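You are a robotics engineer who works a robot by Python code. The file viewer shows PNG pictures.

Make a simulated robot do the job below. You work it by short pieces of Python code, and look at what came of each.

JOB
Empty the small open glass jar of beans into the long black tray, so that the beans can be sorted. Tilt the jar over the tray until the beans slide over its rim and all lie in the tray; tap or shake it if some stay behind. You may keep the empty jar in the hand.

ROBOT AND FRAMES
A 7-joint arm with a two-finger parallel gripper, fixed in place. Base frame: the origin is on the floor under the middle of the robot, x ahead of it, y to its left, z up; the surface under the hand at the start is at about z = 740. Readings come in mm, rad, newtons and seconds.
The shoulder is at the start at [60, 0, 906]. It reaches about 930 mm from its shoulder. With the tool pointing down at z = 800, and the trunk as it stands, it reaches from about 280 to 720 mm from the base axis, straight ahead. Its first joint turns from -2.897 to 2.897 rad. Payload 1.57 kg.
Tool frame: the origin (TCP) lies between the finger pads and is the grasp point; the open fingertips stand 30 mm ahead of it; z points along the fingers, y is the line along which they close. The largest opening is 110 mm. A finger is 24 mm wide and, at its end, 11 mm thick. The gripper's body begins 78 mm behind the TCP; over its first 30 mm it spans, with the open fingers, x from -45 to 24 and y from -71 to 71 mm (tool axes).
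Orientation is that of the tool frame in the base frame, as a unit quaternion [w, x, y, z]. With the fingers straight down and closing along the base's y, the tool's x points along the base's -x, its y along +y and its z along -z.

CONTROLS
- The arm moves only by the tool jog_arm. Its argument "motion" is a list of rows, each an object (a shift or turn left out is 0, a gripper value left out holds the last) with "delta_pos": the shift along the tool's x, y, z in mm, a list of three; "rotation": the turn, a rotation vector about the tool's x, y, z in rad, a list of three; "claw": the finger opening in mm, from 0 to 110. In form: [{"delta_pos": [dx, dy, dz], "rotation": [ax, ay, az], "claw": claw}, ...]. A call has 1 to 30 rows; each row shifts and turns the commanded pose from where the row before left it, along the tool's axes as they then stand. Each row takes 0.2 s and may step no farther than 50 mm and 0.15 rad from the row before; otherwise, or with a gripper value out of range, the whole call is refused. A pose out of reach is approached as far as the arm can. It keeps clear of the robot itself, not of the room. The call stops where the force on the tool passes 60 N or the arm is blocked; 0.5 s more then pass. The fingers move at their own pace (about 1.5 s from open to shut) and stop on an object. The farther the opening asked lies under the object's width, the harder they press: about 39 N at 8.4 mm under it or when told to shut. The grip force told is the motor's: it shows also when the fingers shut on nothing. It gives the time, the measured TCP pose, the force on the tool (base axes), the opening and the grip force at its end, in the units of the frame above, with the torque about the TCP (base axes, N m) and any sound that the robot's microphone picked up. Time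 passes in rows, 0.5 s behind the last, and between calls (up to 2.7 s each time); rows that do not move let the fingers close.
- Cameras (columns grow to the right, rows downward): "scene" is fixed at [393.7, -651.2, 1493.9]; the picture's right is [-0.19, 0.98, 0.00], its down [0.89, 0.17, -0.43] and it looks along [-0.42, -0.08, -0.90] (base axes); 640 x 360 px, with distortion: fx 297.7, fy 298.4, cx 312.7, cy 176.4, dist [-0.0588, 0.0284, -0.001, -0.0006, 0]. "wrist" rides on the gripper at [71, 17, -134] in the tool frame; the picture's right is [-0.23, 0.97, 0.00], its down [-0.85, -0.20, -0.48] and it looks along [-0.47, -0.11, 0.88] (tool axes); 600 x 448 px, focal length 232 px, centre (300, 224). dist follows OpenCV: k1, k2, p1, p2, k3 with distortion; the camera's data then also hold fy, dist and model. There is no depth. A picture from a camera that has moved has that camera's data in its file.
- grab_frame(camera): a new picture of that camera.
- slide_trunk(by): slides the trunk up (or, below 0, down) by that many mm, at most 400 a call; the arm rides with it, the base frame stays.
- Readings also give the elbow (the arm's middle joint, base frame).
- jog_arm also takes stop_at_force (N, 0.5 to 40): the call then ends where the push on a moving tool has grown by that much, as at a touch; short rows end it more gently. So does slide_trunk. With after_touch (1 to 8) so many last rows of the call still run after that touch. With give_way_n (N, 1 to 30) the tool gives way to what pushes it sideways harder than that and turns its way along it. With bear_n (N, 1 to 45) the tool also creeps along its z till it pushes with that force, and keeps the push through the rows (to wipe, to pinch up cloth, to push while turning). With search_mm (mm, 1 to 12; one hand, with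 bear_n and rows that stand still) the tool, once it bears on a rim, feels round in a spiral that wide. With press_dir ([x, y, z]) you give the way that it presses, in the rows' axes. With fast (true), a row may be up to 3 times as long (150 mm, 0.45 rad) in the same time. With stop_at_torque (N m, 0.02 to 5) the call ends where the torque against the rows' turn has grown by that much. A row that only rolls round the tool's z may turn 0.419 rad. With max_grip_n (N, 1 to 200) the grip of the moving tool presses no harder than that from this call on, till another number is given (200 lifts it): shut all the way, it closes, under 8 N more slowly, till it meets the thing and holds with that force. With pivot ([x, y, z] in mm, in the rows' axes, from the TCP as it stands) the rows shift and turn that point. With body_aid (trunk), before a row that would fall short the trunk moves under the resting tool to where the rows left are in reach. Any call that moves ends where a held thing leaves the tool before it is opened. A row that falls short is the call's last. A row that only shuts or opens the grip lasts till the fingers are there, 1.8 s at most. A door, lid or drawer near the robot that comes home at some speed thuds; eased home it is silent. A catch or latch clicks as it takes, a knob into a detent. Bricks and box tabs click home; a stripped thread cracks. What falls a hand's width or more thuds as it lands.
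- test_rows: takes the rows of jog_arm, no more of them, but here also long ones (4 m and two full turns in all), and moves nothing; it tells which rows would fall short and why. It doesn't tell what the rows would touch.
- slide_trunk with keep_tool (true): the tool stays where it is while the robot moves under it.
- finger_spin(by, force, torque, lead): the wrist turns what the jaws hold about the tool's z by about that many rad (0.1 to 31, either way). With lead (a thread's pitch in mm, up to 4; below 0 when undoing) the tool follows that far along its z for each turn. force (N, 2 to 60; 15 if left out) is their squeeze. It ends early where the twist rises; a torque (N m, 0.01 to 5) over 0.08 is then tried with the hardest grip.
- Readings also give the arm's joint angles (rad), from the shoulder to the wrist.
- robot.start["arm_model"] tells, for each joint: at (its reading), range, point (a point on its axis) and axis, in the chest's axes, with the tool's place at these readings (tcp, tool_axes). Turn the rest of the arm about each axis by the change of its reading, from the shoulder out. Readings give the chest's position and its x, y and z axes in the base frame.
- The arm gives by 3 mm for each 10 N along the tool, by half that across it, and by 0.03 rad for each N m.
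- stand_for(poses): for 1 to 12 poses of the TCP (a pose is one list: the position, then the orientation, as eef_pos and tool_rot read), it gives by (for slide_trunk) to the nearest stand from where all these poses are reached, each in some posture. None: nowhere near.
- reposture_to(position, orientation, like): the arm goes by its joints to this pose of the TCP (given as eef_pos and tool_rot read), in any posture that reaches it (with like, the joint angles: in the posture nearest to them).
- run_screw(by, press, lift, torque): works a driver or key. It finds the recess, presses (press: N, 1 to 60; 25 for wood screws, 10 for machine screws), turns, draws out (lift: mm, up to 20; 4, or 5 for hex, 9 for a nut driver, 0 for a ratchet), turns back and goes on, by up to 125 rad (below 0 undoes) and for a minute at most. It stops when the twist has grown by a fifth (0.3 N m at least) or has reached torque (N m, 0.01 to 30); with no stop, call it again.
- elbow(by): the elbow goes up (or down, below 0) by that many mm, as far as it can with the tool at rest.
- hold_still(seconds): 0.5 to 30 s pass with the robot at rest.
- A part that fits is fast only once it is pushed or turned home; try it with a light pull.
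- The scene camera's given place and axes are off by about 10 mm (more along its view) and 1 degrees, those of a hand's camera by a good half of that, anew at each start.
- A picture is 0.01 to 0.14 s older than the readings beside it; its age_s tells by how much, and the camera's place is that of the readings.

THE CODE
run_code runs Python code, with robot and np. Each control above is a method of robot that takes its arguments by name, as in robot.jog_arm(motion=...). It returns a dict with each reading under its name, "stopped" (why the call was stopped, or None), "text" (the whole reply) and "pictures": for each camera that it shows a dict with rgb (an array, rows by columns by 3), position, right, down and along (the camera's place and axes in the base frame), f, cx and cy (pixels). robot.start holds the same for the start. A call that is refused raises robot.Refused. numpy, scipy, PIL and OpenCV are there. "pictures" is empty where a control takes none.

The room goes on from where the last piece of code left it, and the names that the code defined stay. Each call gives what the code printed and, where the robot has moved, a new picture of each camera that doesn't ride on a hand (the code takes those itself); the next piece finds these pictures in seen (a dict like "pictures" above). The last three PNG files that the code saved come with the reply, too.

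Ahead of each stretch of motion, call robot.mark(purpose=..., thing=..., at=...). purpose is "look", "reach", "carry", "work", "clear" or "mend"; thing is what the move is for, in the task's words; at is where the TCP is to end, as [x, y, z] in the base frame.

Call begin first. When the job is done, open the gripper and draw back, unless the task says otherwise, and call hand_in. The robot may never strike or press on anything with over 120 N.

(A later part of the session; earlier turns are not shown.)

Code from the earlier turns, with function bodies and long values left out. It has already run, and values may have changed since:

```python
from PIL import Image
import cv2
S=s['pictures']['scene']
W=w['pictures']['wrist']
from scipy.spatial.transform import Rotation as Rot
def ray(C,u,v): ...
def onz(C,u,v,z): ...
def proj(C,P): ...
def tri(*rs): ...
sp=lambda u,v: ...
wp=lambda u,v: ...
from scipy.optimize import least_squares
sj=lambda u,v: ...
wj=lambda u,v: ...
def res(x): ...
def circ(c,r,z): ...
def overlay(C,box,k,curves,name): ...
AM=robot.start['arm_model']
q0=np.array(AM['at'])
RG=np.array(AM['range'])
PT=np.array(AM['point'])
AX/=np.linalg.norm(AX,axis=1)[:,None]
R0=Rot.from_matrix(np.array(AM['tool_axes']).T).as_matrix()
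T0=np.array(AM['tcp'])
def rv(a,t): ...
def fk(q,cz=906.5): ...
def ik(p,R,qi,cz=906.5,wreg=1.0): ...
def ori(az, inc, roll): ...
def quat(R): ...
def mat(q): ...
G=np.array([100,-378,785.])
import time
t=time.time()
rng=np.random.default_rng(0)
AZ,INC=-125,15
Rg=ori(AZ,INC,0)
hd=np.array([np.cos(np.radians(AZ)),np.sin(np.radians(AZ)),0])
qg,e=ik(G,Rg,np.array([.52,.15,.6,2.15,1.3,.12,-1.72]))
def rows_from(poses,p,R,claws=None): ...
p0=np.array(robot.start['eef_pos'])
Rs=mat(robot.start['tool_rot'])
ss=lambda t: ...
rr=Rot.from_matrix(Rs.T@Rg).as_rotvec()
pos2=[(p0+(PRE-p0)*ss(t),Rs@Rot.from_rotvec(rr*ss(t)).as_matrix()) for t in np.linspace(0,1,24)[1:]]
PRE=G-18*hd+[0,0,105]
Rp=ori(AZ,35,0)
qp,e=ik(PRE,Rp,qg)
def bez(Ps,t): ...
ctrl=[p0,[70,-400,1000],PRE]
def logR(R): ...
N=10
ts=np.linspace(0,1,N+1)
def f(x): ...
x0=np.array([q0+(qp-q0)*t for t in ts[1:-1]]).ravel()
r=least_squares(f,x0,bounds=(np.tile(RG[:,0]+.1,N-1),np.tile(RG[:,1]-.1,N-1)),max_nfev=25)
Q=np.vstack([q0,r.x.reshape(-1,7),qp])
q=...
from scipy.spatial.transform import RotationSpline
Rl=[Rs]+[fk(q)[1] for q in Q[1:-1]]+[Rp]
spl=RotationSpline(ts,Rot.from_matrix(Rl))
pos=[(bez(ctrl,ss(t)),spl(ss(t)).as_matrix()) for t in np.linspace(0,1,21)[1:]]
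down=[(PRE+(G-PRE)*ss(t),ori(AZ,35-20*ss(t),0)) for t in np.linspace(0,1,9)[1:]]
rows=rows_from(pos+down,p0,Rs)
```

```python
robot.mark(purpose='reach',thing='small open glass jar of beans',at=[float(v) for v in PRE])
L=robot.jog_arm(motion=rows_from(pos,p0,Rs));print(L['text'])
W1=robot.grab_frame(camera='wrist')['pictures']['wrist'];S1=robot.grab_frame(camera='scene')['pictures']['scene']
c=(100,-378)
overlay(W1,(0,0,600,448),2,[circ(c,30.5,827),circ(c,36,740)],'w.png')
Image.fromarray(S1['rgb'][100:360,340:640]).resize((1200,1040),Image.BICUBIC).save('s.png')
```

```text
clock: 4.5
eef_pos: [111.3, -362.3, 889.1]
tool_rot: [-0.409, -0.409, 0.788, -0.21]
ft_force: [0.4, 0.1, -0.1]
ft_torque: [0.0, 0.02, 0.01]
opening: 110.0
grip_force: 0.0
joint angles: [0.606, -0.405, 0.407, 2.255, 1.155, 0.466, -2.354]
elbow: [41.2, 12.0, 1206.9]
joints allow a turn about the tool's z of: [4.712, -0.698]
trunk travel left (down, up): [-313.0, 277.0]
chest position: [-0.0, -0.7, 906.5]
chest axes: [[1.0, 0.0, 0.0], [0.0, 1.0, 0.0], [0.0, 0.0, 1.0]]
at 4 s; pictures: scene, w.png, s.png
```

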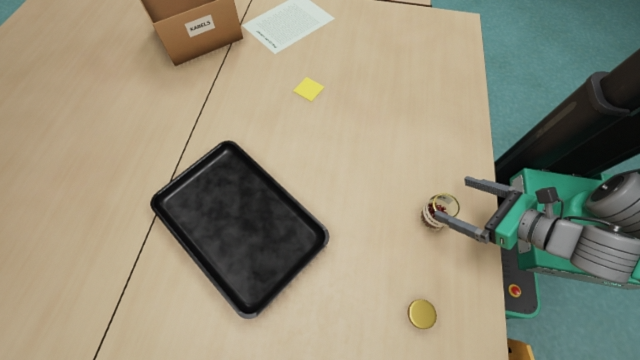

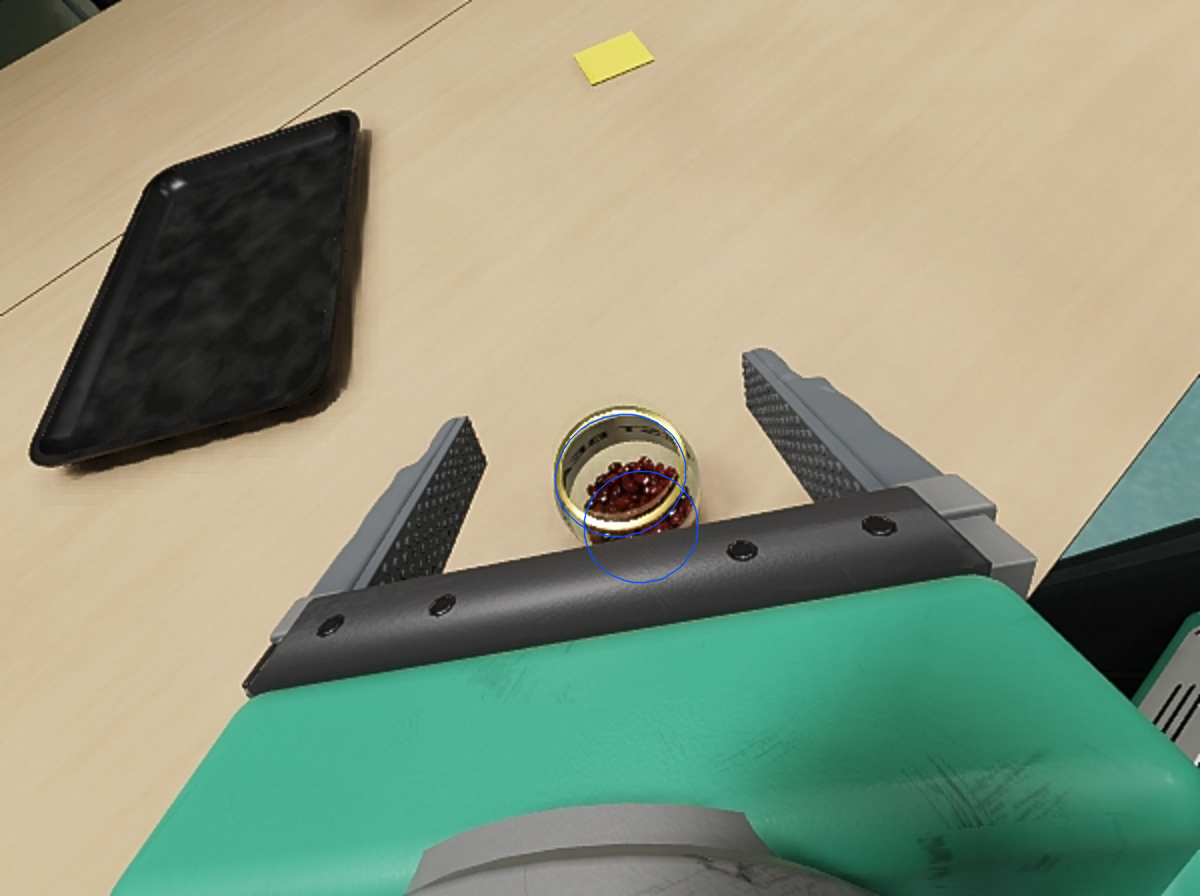

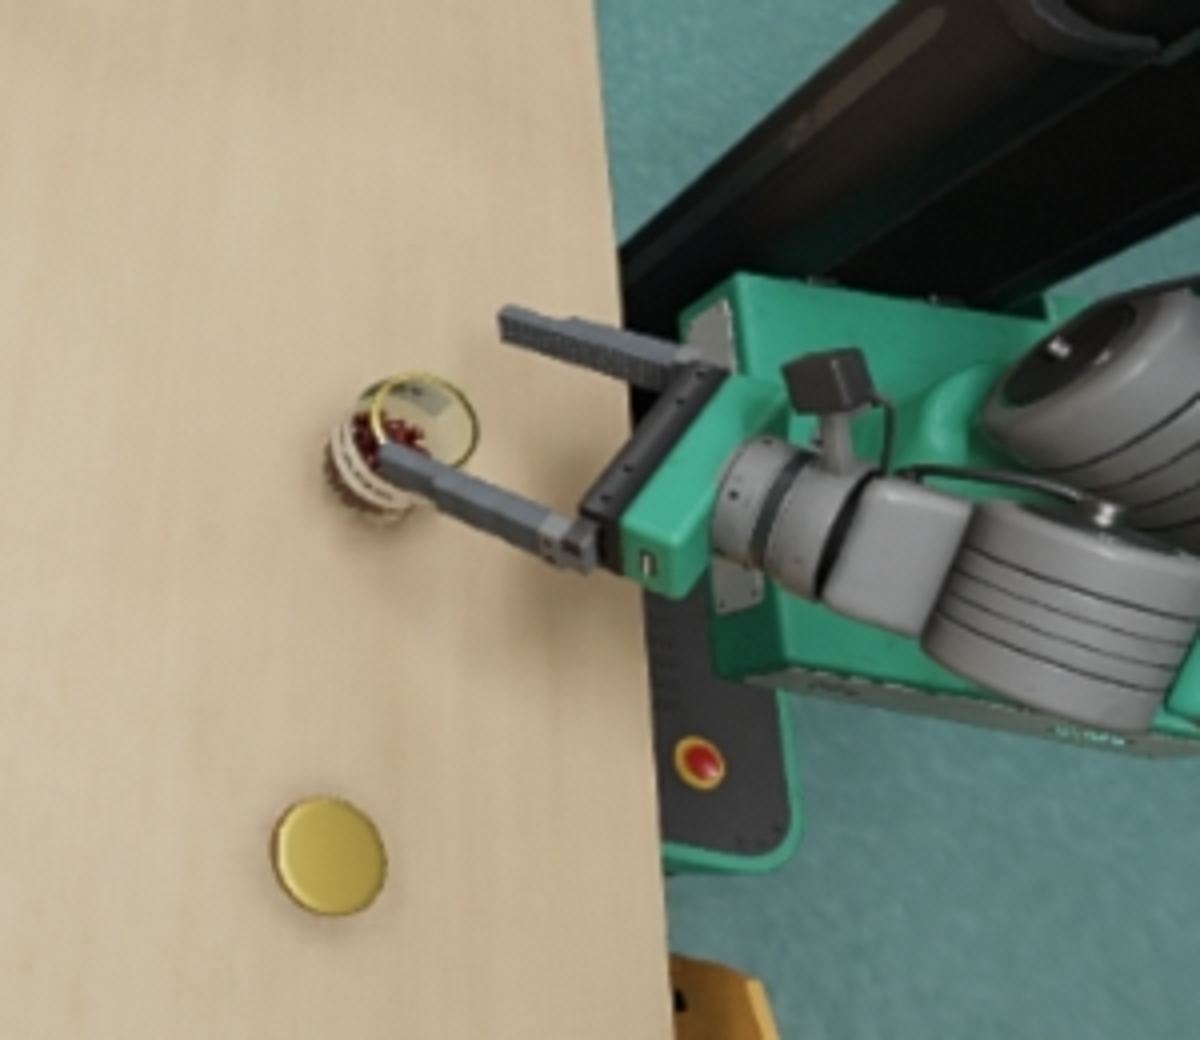

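```python
Pn=np.array(L['eef_pos']);Rn=mat(L['tool_rot'])
T=lambda pts,P=None,R=None:(np.array(pts,float)@(Rn if R is None else R).T+(Pn if P is None else P))
fing=[T([[12,s*55,-70],[12,s*55,30],[-12,s*55,30],[-12,s*55,-70]]) for s in(1,-1)]+[T([[12,s*55,30],[12,s*66,30]]) for s in(1,-1)]
overlay(W1,(210,150,410,300),6,fing,'w.png')
cam=[T([[x,y,z] for x,y in[(55,0),(95,0),(95,35),(55,35),(55,0)]]) for z in(-130,-160)]
overlay(S1,(410,160,590,270),7,fing+cam,'s.png')
overlay(W1,(0,30,220,250),5,[],'wt.png')
for a,b,c_ in [((921,231),(98,101),(632,31)),((974,261),(203,124),(654,60)),((935,304),(219,227),(592,85)),((879,272),(125,209),(573,56))]:
    print(tri(ray(S,*sp(*a)),ray(W,*wp(*b)),ray(W1,*wp(*c_))),tri(ray(W,*wp(*b)),ray(W1,*wp(*c_)))[0])
```

```text
(array([-316.24, -809.25,  739.27]), [np.float64(1.3305754481592162), np.float64(0.7168927923216128), np.float64(0.6764841583393495)]) [-316.779 -809.41   739.717]
(array([-286.033, -743.034,  737.052]), [np.float64(1.0709685263027031), np.float64(1.0991668249282844), np.float64(1.1886872355173648)]) [-285.411 -741.339  738.825]
(array([-218.304, -773.915,  737.852]), [np.float64(0.6237395966030551), np.float64(0.13358640099253344), np.float64(0.6337191463613344)]) [-218.213 -773.106  738.725]
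(array([-248.941, -842.219,  738.163]), [np.float64(0.06547353535180937), np.float64(0.5190863987404185), np.float64(0.5709227661905203)]) [-248.859 -841.997  738.316]
at 4 s; pictures: w.png, s.png, wt.png
```

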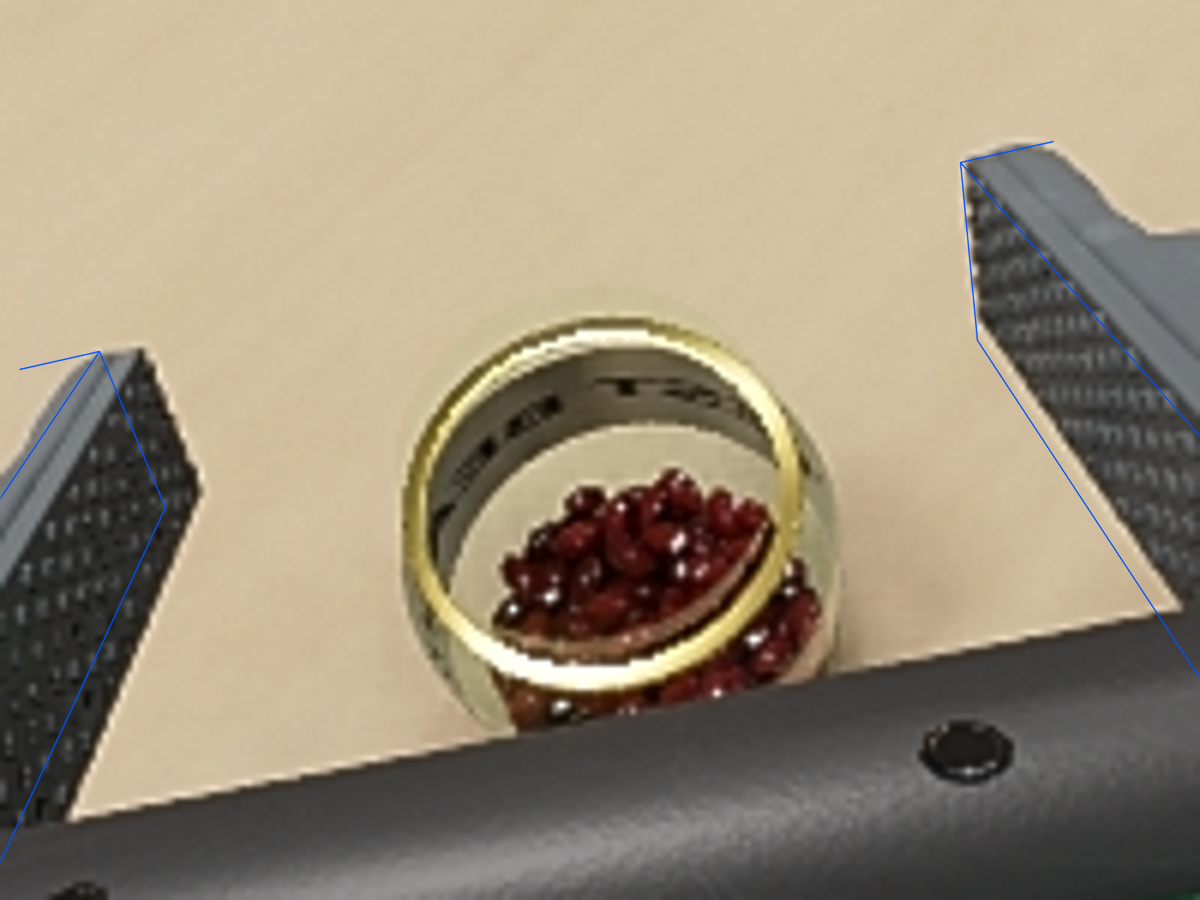

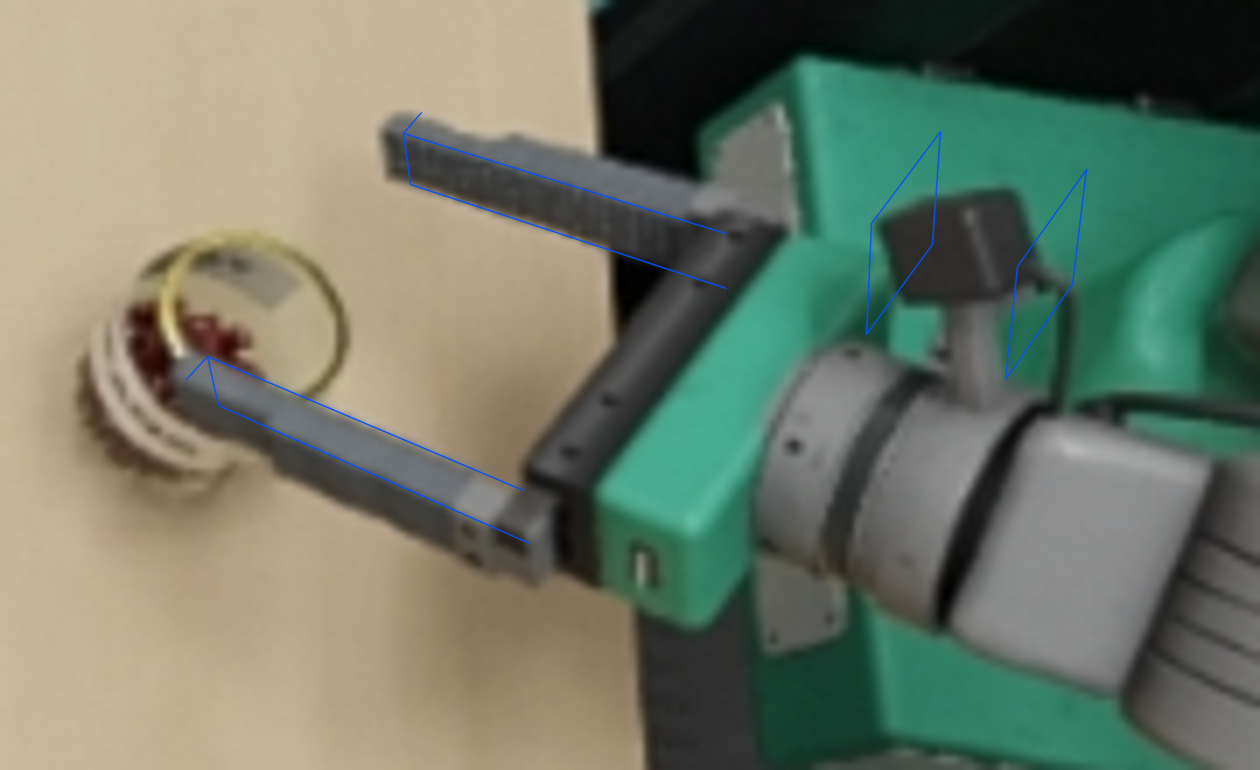

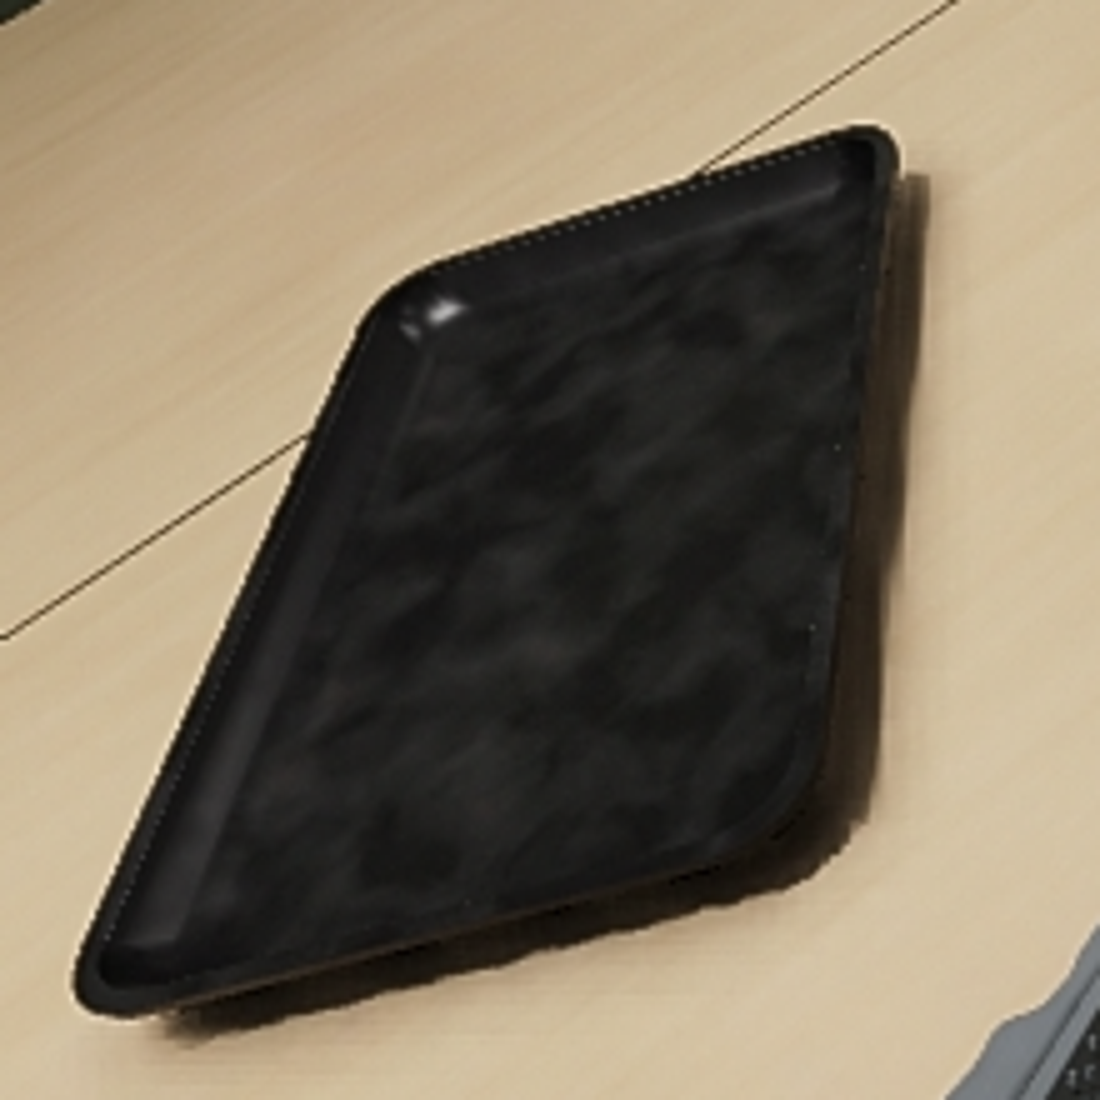

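```python
# tray fit from outlines
def outline(C,box,thr=80):
    x0,y0,x1,y1=box;k=4
    g=cv2.resize(C['rgb'][y0:y1,x0:x1].max(2),None,fx=k,fy=k,interpolation=cv2.INTER_CUBIC)
    cs,_=cv2.findContours((g<thr).astype(np.uint8),cv2.RETR_EXTERNAL,cv2.CHAIN_APPROX_NONE)
    c=max(cs,key=cv2.contourArea)[::25,0];return (c+.5)/k-.5+[x0,y0]
oS=outline(S,(140,130,340,330),125)
oW=[(u/5-.5,30+v/5-.5) for u,v in [(75,985),(110,1015),(145,800),(230,610),(310,435),(360,325),(430,262),(560,217),(700,173),(855,125),(898,160),(875,340),(850,550),(830,740),(770,832),(600,885),(400,943)]]
def sd(P,x):
    a=np.array([np.cos(x[2]),np.sin(x[2])]);b=np.array([-a[1],a[0]]);d=np.atleast_2d(P)[:,:2]-x[:2]
    q=np.abs(np.stack([d@a,d@b],1))-[x[3]-x[5],x[4]-x[5]]
    return np.linalg.norm(np.maximum(q,0),axis=1)+np.minimum(q.max(1),0)-x[5]
rs=[ray(S,*p) for p in oS[::3]]+[ray(W1,*p) for p in oW]
r=least_squares(lambda x:sd(np.array([o+d*(x[6]-o[2])/d[2] for o,d in rs]),x),[207,-887,.98,210,142,30,765],loss='soft_l1');TR=r.x;print(TR,np.abs(r.fun).mean())
G=np.array([100,-380,784.])
down=[(PRE+(G-PRE)*ss(t),ori(AZ,35-20*ss(t),0)) for t in np.linspace(0,1,11)[1:]]
rows=rows_from(down,Pn,Rn,[None]*7+[96]*3)
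print(robot.test_rows(motion=rows)['text'])
robot.mark(purpose='reach',thing='small open glass jar of beans',at=[float(v) for v in G])
L=robot.jog_arm(motion=rows);print(L['text'])
W2=robot.grab_frame(camera='wrist')['pictures']['wrist'];S2=robot.grab_frame(camera='scene')['pictures']['scene']
c=L['eef_pos'][:2]
overlay(W2,(150,60,450,310),4,[circ(c,30.5,827),circ(c,36,740)],'w.png')
Image.fromarray(S2['rgb'][100:360,340:640]).resize((1200,1040),Image.BICUBIC).save('s.png')
```

```text
[ 204.657 -892.419    0.998  217.168  145.445   42.861  753.645] 10.125230545292895
every row is in reach
clock: 7.0
eef_pos: [99.4, -382.3, 784.5]
tool_rot: [-0.541, -0.365, 0.703, -0.283]
ft_force: [-0.9, -0.3, -0.3]
ft_torque: [0.0, 0.01, 0.0]
opening: 96.1
grip_force: 0.1
joint angles: [0.532, 0.051, 0.777, 2.119, 1.33, 0.122, -1.738]
elbow: [188.8, -74.8, 1146.8]
joints allow a turn about the tool's z of: [5.061, -1.396]
trunk travel left (down, up): [-313.0, 277.0]
chest position: [-0.2, -0.0, 910.0]
chest axes: [[1.0, 0.0, 0.0001], [0.0, 1.0, -0.0001], [-0.0001, 0.0001, 1.0]]
at 7 s; pictures: scene, w.png, s.png
```

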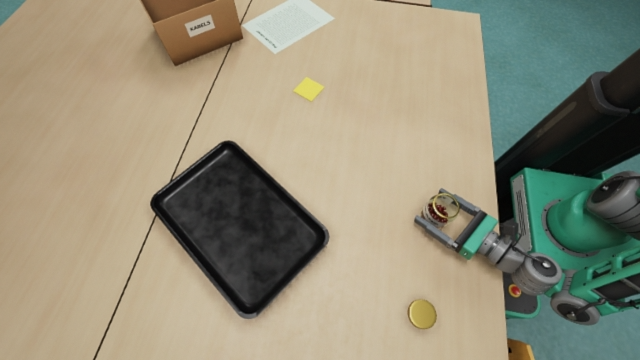

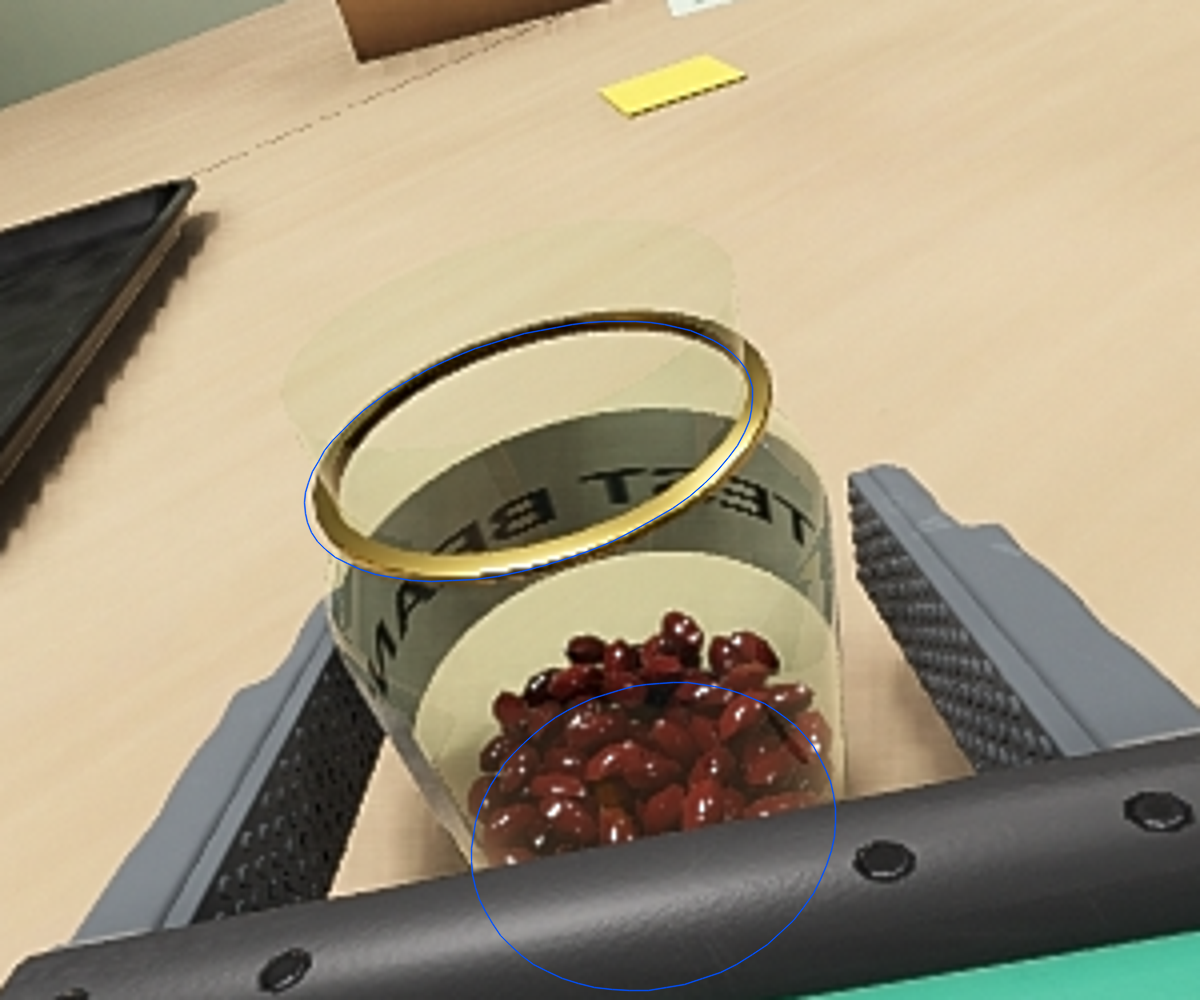

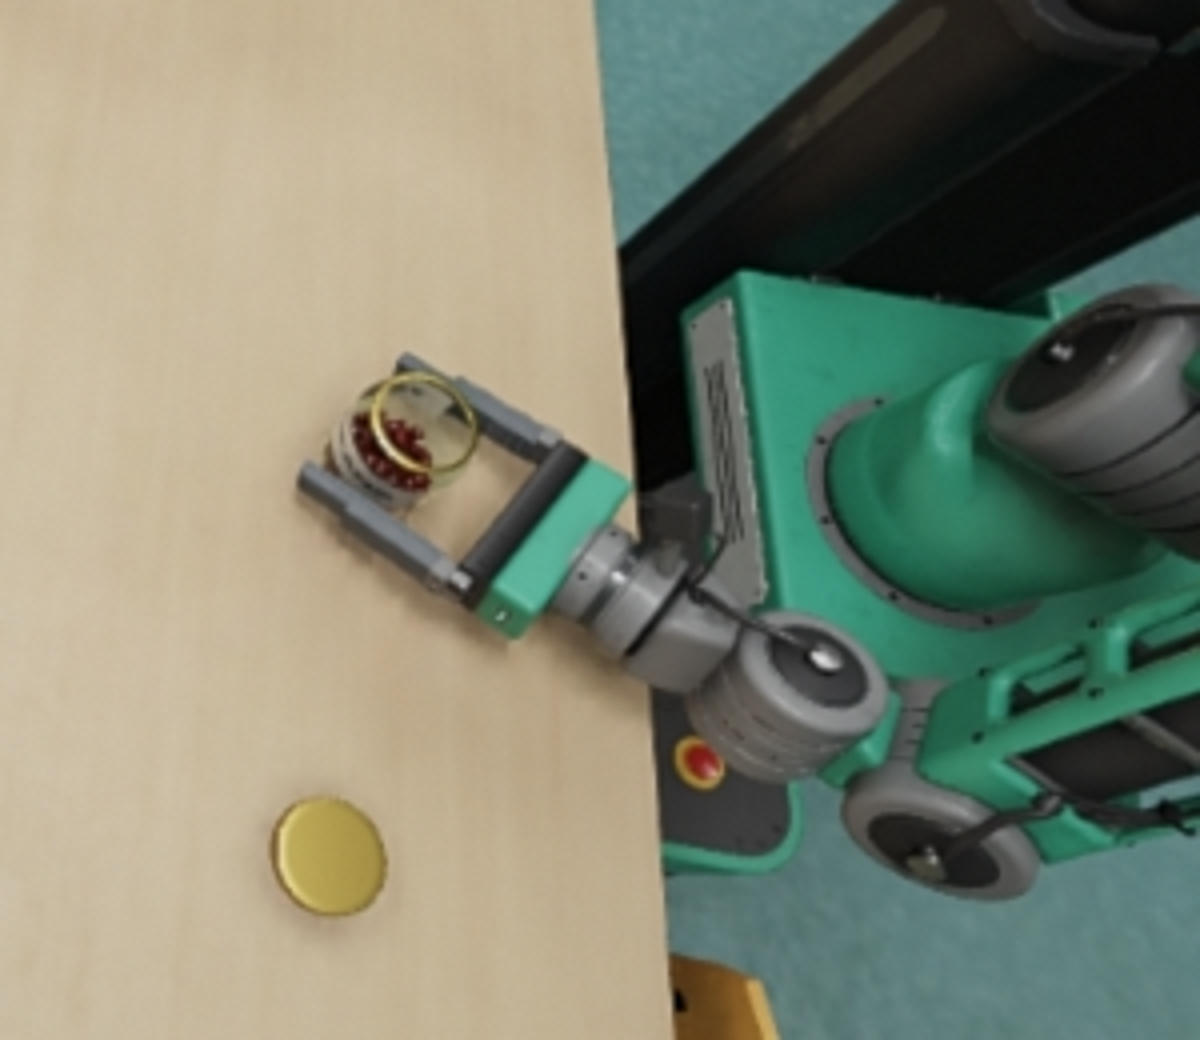

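```python
robot.mark(purpose='reach',thing='small open glass jar of beans',at=[float(v) for v in L['eef_pos']])
L=robot.jog_arm(motion=[{'claw':0}],max_grip_n=30);print(L['text'])
W3=robot.grab_frame(camera='wrist')['pictures']['wrist']
Pg=np.array(L['eef_pos']);Rgm=mat(L['tool_rot']);print(Rgm,logR(Rgm@Rg.T))
im=W3['rgb'][100:290,200:380].astype(float)
d=(im[...,1]-im[...,0]);d=cv2.GaussianBlur(d,(0,0),.7);d=np.clip((d+28)*8,0,255).astype(np.uint8)
a=np.hstack([im.astype(np.uint8),np.dstack([d]*3)])
Image.fromarray(a).resize((360*5,190*5),Image.BICUBIC).save('w.png')
st=lambda u,v:(140+u/6-.5,130+v/6-.5)
oS=[st(*p) for p in [(530,62),(440,110),(300,218),(150,335),(62,440),(130,548),(300,752),(500,990),(650,1133),(760,1055),(900,905),(1050,755),(1136,645),(1060,535),(850,333),(650,145)]]
rs=[ray(S,*p) for p in oS]+[ray(W1,*p) for p in oW]
r=least_squares(lambda x:sd(np.array([o+d*(x[6]-o[2])/d[2] for o,d in rs]),x),[207,-887,.98,210,142,30,765],loss='soft_l1');TR=r.x;print(TR,r.fun.round(1))
def tray_curve(z,inset=0,x=None):
    x=TR if x is None else x
    a=np.array([np.cos(x[2]),np.sin(x[2])]);b=np.array([-a[1],a[0]]);o=[]
    for k,(i,j) in enumerate([(1,1),(-1,1),(-1,-1),(1,-1)]):
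        for t in np.linspace(k*np.pi/2,(k+1)*np.pi/2,8):
            o.append(np.r_[x[:2]+a*(i*(x[3]-x[5])+(x[5]-inset)*np.cos(t))+b*(j*(x[4]-x[5])+(x[5]-inset)*np.sin(t)),z])
    return np.array(o+o[:1])
overlay(W3,(0,60,240,280),5,[tray_curve(TR[6])],'wt.png')
```

```text
clock: 8.2
eef_pos: [99.6, -382.4, 784.5]
tool_rot: [-0.54, -0.366, 0.702, -0.284]
ft_force: [-0.8, -0.3, 0.9]
mean force: [0.18, -0.2, 0.31]
ft_torque: [-0.05, -0.01, -0.02]
opening: 73.8
grip_force: 26.8
joint angles: [0.532, 0.052, 0.777, 2.119, 1.332, 0.122, -1.738]
elbow: [188.8, -74.8, 1146.8]
joints allow a turn about the tool's z of: [5.061, -1.396]
trunk travel left (down, up): [-313.0, 277.0]
chest position: [-0.1, -0.0, 910.0]
chest axes: [[1.0, 0.0, 0.0], [0.0, 1.0, 0.0], [0.0, 0.0, 1.0]]
[[-0.148 -0.821 -0.551]
 [-0.207  0.57  -0.795]
 [ 0.967 -0.003 -0.255]] [-0.005 -0.     0.004]
[ 204.499 -888.057    0.991  212.62   144.003   34.648  755.884] [-1.6 -1.6 -0.6  0.1 -0.1 -0.1 -0.6 -0.7  0.5 -2.2 -3.4 -1.7 -1.  -2.5
 -0.5 -0.1 -0.2  2.   0.4  0.8  0.1 -0.2 -0.2  2.2  1.2  0.5  0.1  0.1
  0.9  2.4  2.6  0.6  2.9]
at 8 s; pictures: scene, w.png, wt.png
```

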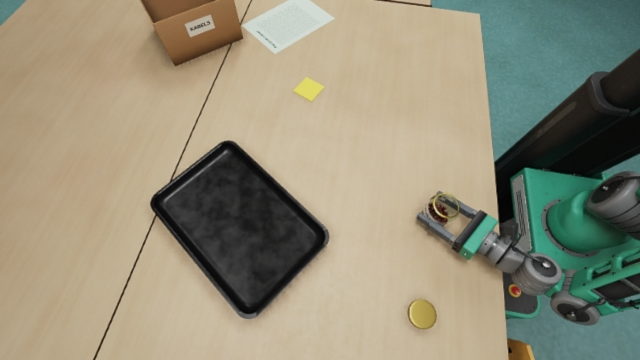

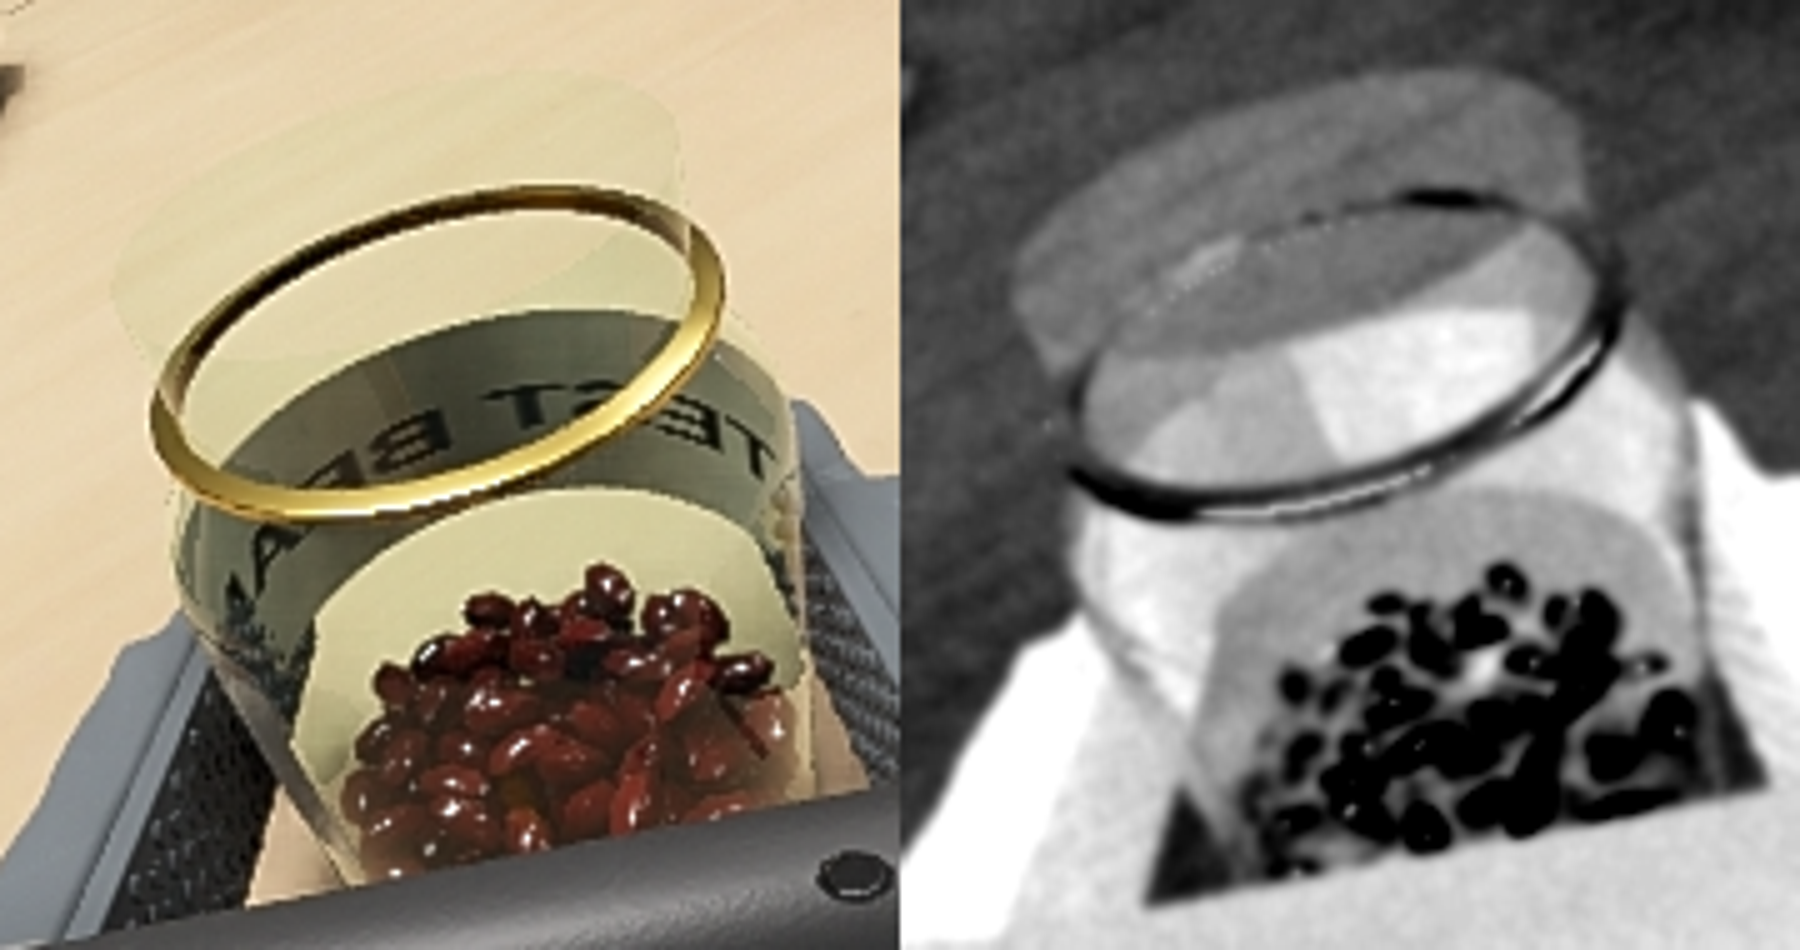

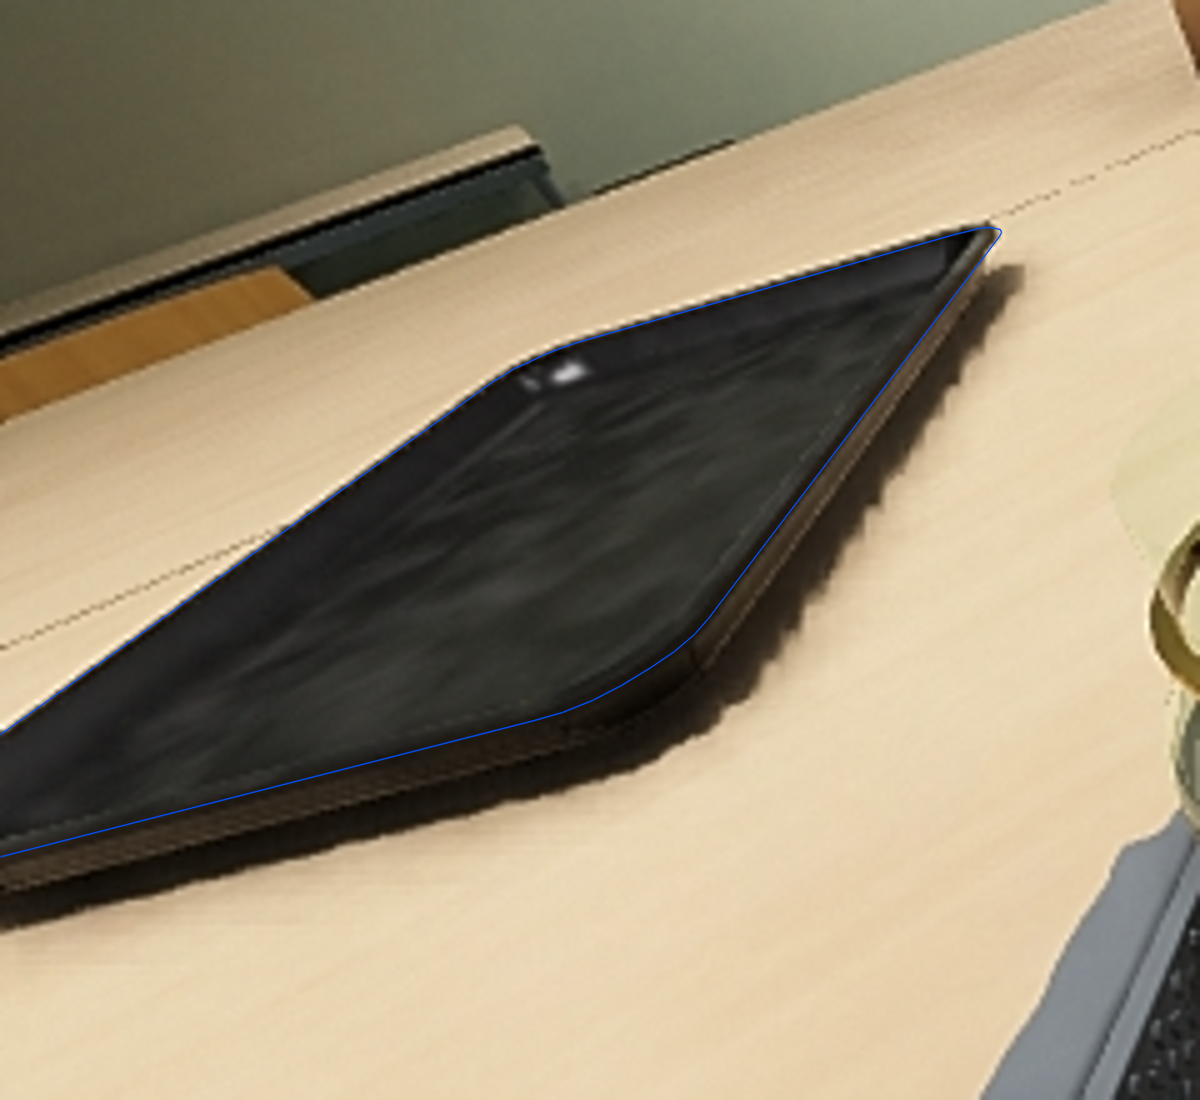

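```python
ww=lambda u,v:(200+u/5-.5-3,100+v/5-.5+2)
ring=[ww(*p) for p in [(165,420),(210,330),(320,250),(440,207),(560,195),(660,215),(708,285),(670,370),(560,450),(430,495),(320,505),(220,488)]]
top=[ww(*p) for p in [(110,285),(160,210),(270,135),(400,88),(540,68),(640,85),(680,140),(620,230),(500,295),(350,345),(220,358)]]
r1=least_squares(lambda x:[np.linalg.norm(onz(W3,*p,x[2])[:2]-x[:2])-30.5 for p in ring],[100,-382,827]);print(r1.x)
r2=least_squares(lambda x:[np.linalg.norm(onz(W3,*p,x[0])[:2]-r1.x[:2])-x[1] for p in top],[840,29]);print(r2.x)
# commanded pose so far
Pc,Rc=PRE.copy(),Rp.copy()
def advance(rows):
    global Pc,Rc
    for r in rows:
        Pc=Pc+Rc@np.array(r.get('delta_pos',[0,0,0]));Rc=Rc@Rot.from_rotvec(r.get('rotation',[0,0,0])).as_matrix()
advance(rows);print(Pc,logR(Rc@Rgm.T))
UP=Rgm.T@[0,0,1]; HT=r2.x[0]-Pg[2]; RN=29.5
jar=np.vstack([(circ(Pg,rr_,z)-Pg)@Rgm for rr_,z in[(37.5,739),(37.5,812),(32,827),(RN,r2.x[0])]])
box=lambda xs,ys,zs:np.array([[x,y,z] for x in xs for y in ys for z in zs],float)
parts={'jar':jar,'fing':np.vstack([box((-12,12),(-49,49),(30,)),box((-12,12),(-55,55),(0,-78))]),'body':box((-30,30),(-71,71),(-78,-130)),'cam':box((55,98),(0,40),(-130,-165))}
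def lipoff(R):
    m=R@UP;n=np.array([0,0,-1.])+m*m[2];n/=np.linalg.norm(n);return m*HT+n*RN
AZP=-68;LIP=np.array([248,-850.])
def pour_pose(ph):
    b=np.interp(ph,[50,90,130,180],[20,24,23,14]);R=ori(AZP,b,ph)
    z=np.interp(ph,[50,70,90,100,110,125,150,180],[832,806,783,774,768,766,768,774])
    return np.r_[LIP,z]-lipoff(R),R
def report(P,R,q):
    q,e=ik(P,R,q,910);m=R@UP
    print(P.round(),'tilt %.0f dir %.0f'%(np.degrees(np.arccos(m[2])),np.degrees(np.arctan2(m[1],m[0]))),{k:int((v@R.T+P)[:,2].min()) for k,v in parts.items()},q.round(2),'e%.1f'%e,'sd %.0f'%sd(P,TR)[0]);return q
PA,RA=pour_pose(50)
def carry_pose(t):
    P=bez([Pc,Pc+[0,-10,75],Pc+(PA-Pc)*.5+[0,0,55],PA+[-20,60,25],PA],t)
    az=AZ+(AZP-AZ)*np.clip((t-.15)/.85,0,1)**1.5
    ph=50*np.clip((t-.45)/.55,0,1)**1.4
    b=15+5*ss(np.clip((t-.3)/.7,0,1))
    R=ori(az,b,ph);return P,Rot.from_rotvec(logR(Rc@Rg.T)*(1-t)).as_matrix()@R
q=np.array(L['joint angles'])
carry=[carry_pose(ss(t)) for t in np.linspace(0,1,27)[1:]]
for P,R in carry[1::2]: q=report(P,R,q)
for ph in range(60,181,10): q=report(*pour_pose(ph),q)
print(robot.test_rows(motion=rows_from(carry+[pour_pose(p) for p in(85,115,150,180)],Pc,Rc))['text'])
```

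```text
[  96.559 -385.127  824.585]
[840.418  29.356]
[  99.153 -381.589  784.995] [-0. -0.  0.]
[  99. -383.  790.] tilt 0 dir 131 {'jar': 744, 'fing': 770, 'body': 780, 'cam': 876} [ 0.53  0.04  0.77  2.13  1.33  0.12 -1.75] e0.0 sd 282
[ 102. -389.  802.] tilt 0 dir -96 {'jar': 756, 'fing': 782, 'body': 792, 'cam': 888} [ 0.55  0.01  0.74  2.13  1.33  0.12 -1.8 ] e0.0 sd 276
[ 109. -407.  818.] tilt 0 dir -89 {'jar': 771, 'fing': 798, 'body': 808, 'cam': 903} [ 0.59  0.02  0.69  2.09  1.33  0.1  -1.89] e0.0 sd 256
[ 125. -442.  831.] tilt 0 dir -80 {'jar': 785, 'fing': 812, 'body': 822, 'cam': 917} [ 0.66  0.05  0.64  2.01  1.3   0.04 -2.01] e0.0 sd 218
[ 150. -494.  841.] tilt 0 dir -79 {'jar': 795, 'fing': 821, 'body': 832, 'cam': 927} [ 0.75  0.13  0.59  1.89  1.23 -0.06 -2.15] e0.0 sd 160
[ 181. -558.  846.] tilt 1 dir -103 {'jar': 799, 'fing': 826, 'body': 837, 'cam': 933} [ 0.84  0.23  0.53  1.74  1.09 -0.17 -2.32] e0.0 sd 90
[ 214. -627.  845.] tilt 5 dir -178 {'jar': 796, 'fing': 821, 'body': 832, 'cam': 931} [ 0.94  0.35  0.47  1.57  0.89 -0.24 -2.42] e0.0 sd 17
[ 245. -692.  841.] tilt 13 dir -177 {'jar': 788, 'fing': 810, 'body': 821, 'cam': 922} [ 1.04  0.47  0.41  1.4   0.65 -0.27 -2.47] e0.0 sd -27
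[ 270. -746.  835.] tilt 23 dir -173 {'jar': 778, 'fing': 796, 'body': 807, 'cam': 909} [ 1.13  0.61  0.35  1.24  0.41 -0.25 -2.47] e0.0 sd -58
[ 288. -786.  828.] tilt 32 dir -168 {'jar': 769, 'fing': 783, 'body': 793, 'cam': 894} [ 1.21  0.74  0.3   1.09  0.19 -0.21 -2.45] e0.0 sd -81
[ 299. -811.  822.] tilt 40 dir -164 {'jar': 763, 'fing': 772, 'body': 783, 'cam': 879} [ 1.28  0.85  0.25  0.97  0.02 -0.16 -2.4 ] e0.0 sd -97
[ 304. -825.  818.] tilt 46 dir -161 {'jar': 759, 'fing': 765, 'body': 776, 'cam': 869} [ 1.32  0.94  0.21  0.88 -0.1  -0.11 -2.35] e0.0 sd -95
[ 306. -829.  816.] tilt 48 dir -160 {'jar': 757, 'fing': 763, 'body': 773, 'cam': 865} [ 1.33  0.97  0.2   0.85 -0.14 -0.09 -2.33] e0.0 sd -92
[ 308. -831.  813.] tilt 57 dir -162 {'jar': 756, 'fing': 757, 'body': 769, 'cam': 853} [ 1.33  0.99  0.18  0.83 -0.13 -0.06 -2.15] e0.0 sd -89
[ 309. -834.  810.] tilt 66 dir -165 {'jar': 757, 'fing': 752, 'body': 768, 'cam': 841} [ 1.33  1.02  0.16  0.8  -0.13 -0.03 -1.98] e0.0 sd -86
[ 308. -837.  809.] tilt 75 dir -168 {'jar': 760, 'fing': 750, 'body': 769, 'cam': 831} [ 1.33  1.05  0.14  0.77 -0.13  0.01 -1.8 ] e0.0 sd -85
[ 306. -841.  806.] tilt 84 dir -171 {'jar': 764, 'fing': 749, 'body': 773, 'cam': 822} [ 1.34  1.08  0.12  0.74 -0.14  0.05 -1.62] e0.0 sd -85
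[ 302. -846.  806.] tilt 93 dir -175 {'jar': 767, 'fing': 747, 'body': 768, 'cam': 806} [ 1.34  1.11  0.11  0.72 -0.14  0.06 -1.45] e0.0 sd -85
[ 297. -850.  808.] tilt 101 dir -180 {'jar': 765, 'fing': 750, 'body': 768, 'cam': 794} [ 1.35  1.13  0.1   0.7  -0.15  0.07 -1.28] e0.0 sd -88
[ 290. -854.  813.] tilt 110 dir 175 {'jar': 766, 'fing': 757, 'body': 773, 'cam': 787} [ 1.37  1.13  0.08  0.69 -0.17  0.08 -1.11] e0.0 sd -91
[ 283. -857.  819.] tilt 118 dir 169 {'jar': 766, 'fing': 765, 'body': 781, 'cam': 783} [ 1.38  1.14  0.08  0.68 -0.18  0.08 -0.93] e0.0 sd -96
[ 274. -858.  824.] tilt 127 dir 163 {'jar': 767, 'fing': 775, 'body': 788, 'cam': 777} [ 1.4   1.12  0.09  0.71 -0.2   0.04 -0.77] e0.0 sd -102
[ 265. -858.  828.] tilt 135 dir 155 {'jar': 768, 'fing': 785, 'body': 796, 'cam': 772} [ 1.41  1.09  0.11  0.74 -0.21 -0.02 -0.6 ] e0.0 sd -110
[ 257. -856.  832.] tilt 142 dir 145 {'jar': 770, 'fing': 796, 'body': 805, 'cam': 770} [ 1.43  1.06  0.12  0.77 -0.23 -0.07 -0.44] e0.0 sd -117
[ 251. -854.  835.] tilt 148 dir 131 {'jar': 772, 'fing': 807, 'body': 815, 'cam': 770} [ 1.44  1.03  0.14  0.81 -0.24 -0.13 -0.28] e0.0 sd -124
[ 248. -851.  837.] tilt 151 dir 112 {'jar': 774, 'fing': 818, 'body': 826, 'cam': 773} [ 1.44  1.01  0.16  0.84 -0.25 -0.18 -0.11] e0.0 sd -128
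every row is in reach
at 8 s; pictures: scene
```

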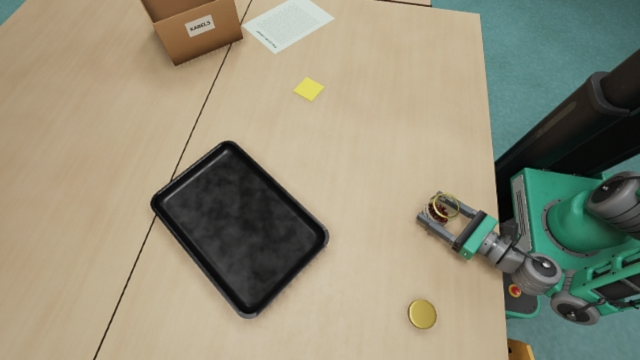

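```python
from scipy.interpolate import PchipInterpolator as Pch
HT=57.
fb=Pch([50,100,135,180],[19,21,21,14]); fz=Pch([50,90,115,135,160,180],[830,821,819,823,834,840])
def pour_pose(ph):
    R=ori(AZP,float(fb(ph)),ph);P=np.r_[LIP,0]-lipoff(R);P[2]=fz(ph);return P,R
PA,RA=pour_pose(50)
def carry_pose(t):
    P=bez([Pc,Pc+[0,-10,75],Pc+(PA-Pc)*.5+[0,0,55],PA+[-20,60,20],PA],t)
    az=AZ+(AZP-AZ)*np.clip((t-.15)/.85,0,1)**1.5
    ph=50*np.clip((t-.55)/.45,0,1)**1.5
    b=15+4*ss(np.clip((t-.3)/.7,0,1))
    R=ori(az,b,ph);return P,Rot.from_rotvec(logR(Rc@Rg.T)*(1-t)).as_matrix()@R
carry=[carry_pose(ss(t)) for t in np.linspace(0,1,29)[1:]]
q=np.array(L['joint angles'])
for P,R in carry[13::2]: q=report(P,R,q)
rows=rows_from(carry,Pc,Rc)
print(max(np.linalg.norm(r['rotation']) for r in rows),max(np.linalg.norm(r['delta_pos']) for r in rows))
tx=robot.test_rows(motion=rows)['text'];print(tx)
def look(box=(150,60,450,310),sbox=(140,125,380,345)):
    global Wn,Sn
    Wn=robot.grab_frame(camera='wrist')['pictures']['wrist'];Sn=robot.grab_frame(camera='scene')['pictures']['scene']
    Image.fromarray(Wn['rgb']).resize((1350,1008),Image.BICUBIC).save('w.png');overlay(Sn,sbox,5,[],'s.png')
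if tx.startswith('every'):
    robot.mark(purpose='carry',thing='small open glass jar of beans',at=[float(v) for v in PA])
    L=robot.jog_arm(motion=rows);advance(rows);print(L['text'],Pc);look()
```

```text
[ 198. -593.  852.] tilt 1 dir -101 {'jar': 805, 'fing': 832, 'body': 843, 'cam': 939} [ 0.89  0.27  0.51  1.65  1.   -0.2  -2.42] e0.0 sd 52
[ 228. -657.  851.] tilt 3 dir -151 {'jar': 804, 'fing': 829, 'body': 842, 'cam': 939} [ 0.98  0.39  0.45  1.49  0.79 -0.25 -2.57] e0.0 sd -6
[ 256. -713.  848.] tilt 10 dir -171 {'jar': 796, 'fing': 819, 'body': 831, 'cam': 931} [ 1.07  0.51  0.39  1.34  0.57 -0.27 -2.6 ] e0.0 sd -39
[ 277. -760.  844.] tilt 20 dir -170 {'jar': 788, 'fing': 807, 'body': 817, 'cam': 919} [ 1.16  0.63  0.34  1.19  0.35 -0.24 -2.57] e0.0 sd -65
[ 292. -793.  839.] tilt 30 dir -167 {'jar': 780, 'fing': 795, 'body': 804, 'cam': 904} [ 1.23  0.75  0.29  1.06  0.15 -0.2  -2.51] e0.0 sd -85
[ 301. -815.  834.] tilt 39 dir -164 {'jar': 775, 'fing': 785, 'body': 794, 'cam': 890} [ 1.28  0.85  0.25  0.95 -0.   -0.15 -2.43] e0.0 sd -98
[ 305. -826.  831.] tilt 45 dir -162 {'jar': 772, 'fing': 779, 'body': 787, 'cam': 880} [ 1.32  0.92  0.21  0.88 -0.1  -0.11 -2.36] e0.0 sd -94
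[ 307. -830.  830.] tilt 48 dir -161 {'jar': 771, 'fing': 777, 'body': 785, 'cam': 876} [ 1.33  0.95  0.2   0.85 -0.14 -0.1  -2.33] e0.0 sd -91
0.09765586840949896 35.68338862010186
every row is in reach
clock: 14.1
eef_pos: [305.8, -828.1, 827.7]
tool_rot: [-0.092, -0.419, 0.698, -0.573]
ft_force: [0.4, -0.3, -2.4]
ft_torque: [-0.05, 0.0, 0.01]
opening: 73.7
grip_force: 26.8
joint angles: [1.332, 0.951, 0.194, 0.864, -0.136, -0.103, -2.33]
elbow: [128.8, -275.7, 1033.1]
joints allow a turn about the tool's z of: [5.236, -0.524]
trunk travel left (down, up): [-313.0, 277.0]
chest position: [-0.1, -0.2, 910.0]
chest axes: [[1.0, 0.0, 0.0], [0.0, 1.0, 0.0002], [0.0, -0.0002, 1.0]] [ 306.602 -829.728  830.   ]
at 14 s; pictures: scene, w.png, s.png
```

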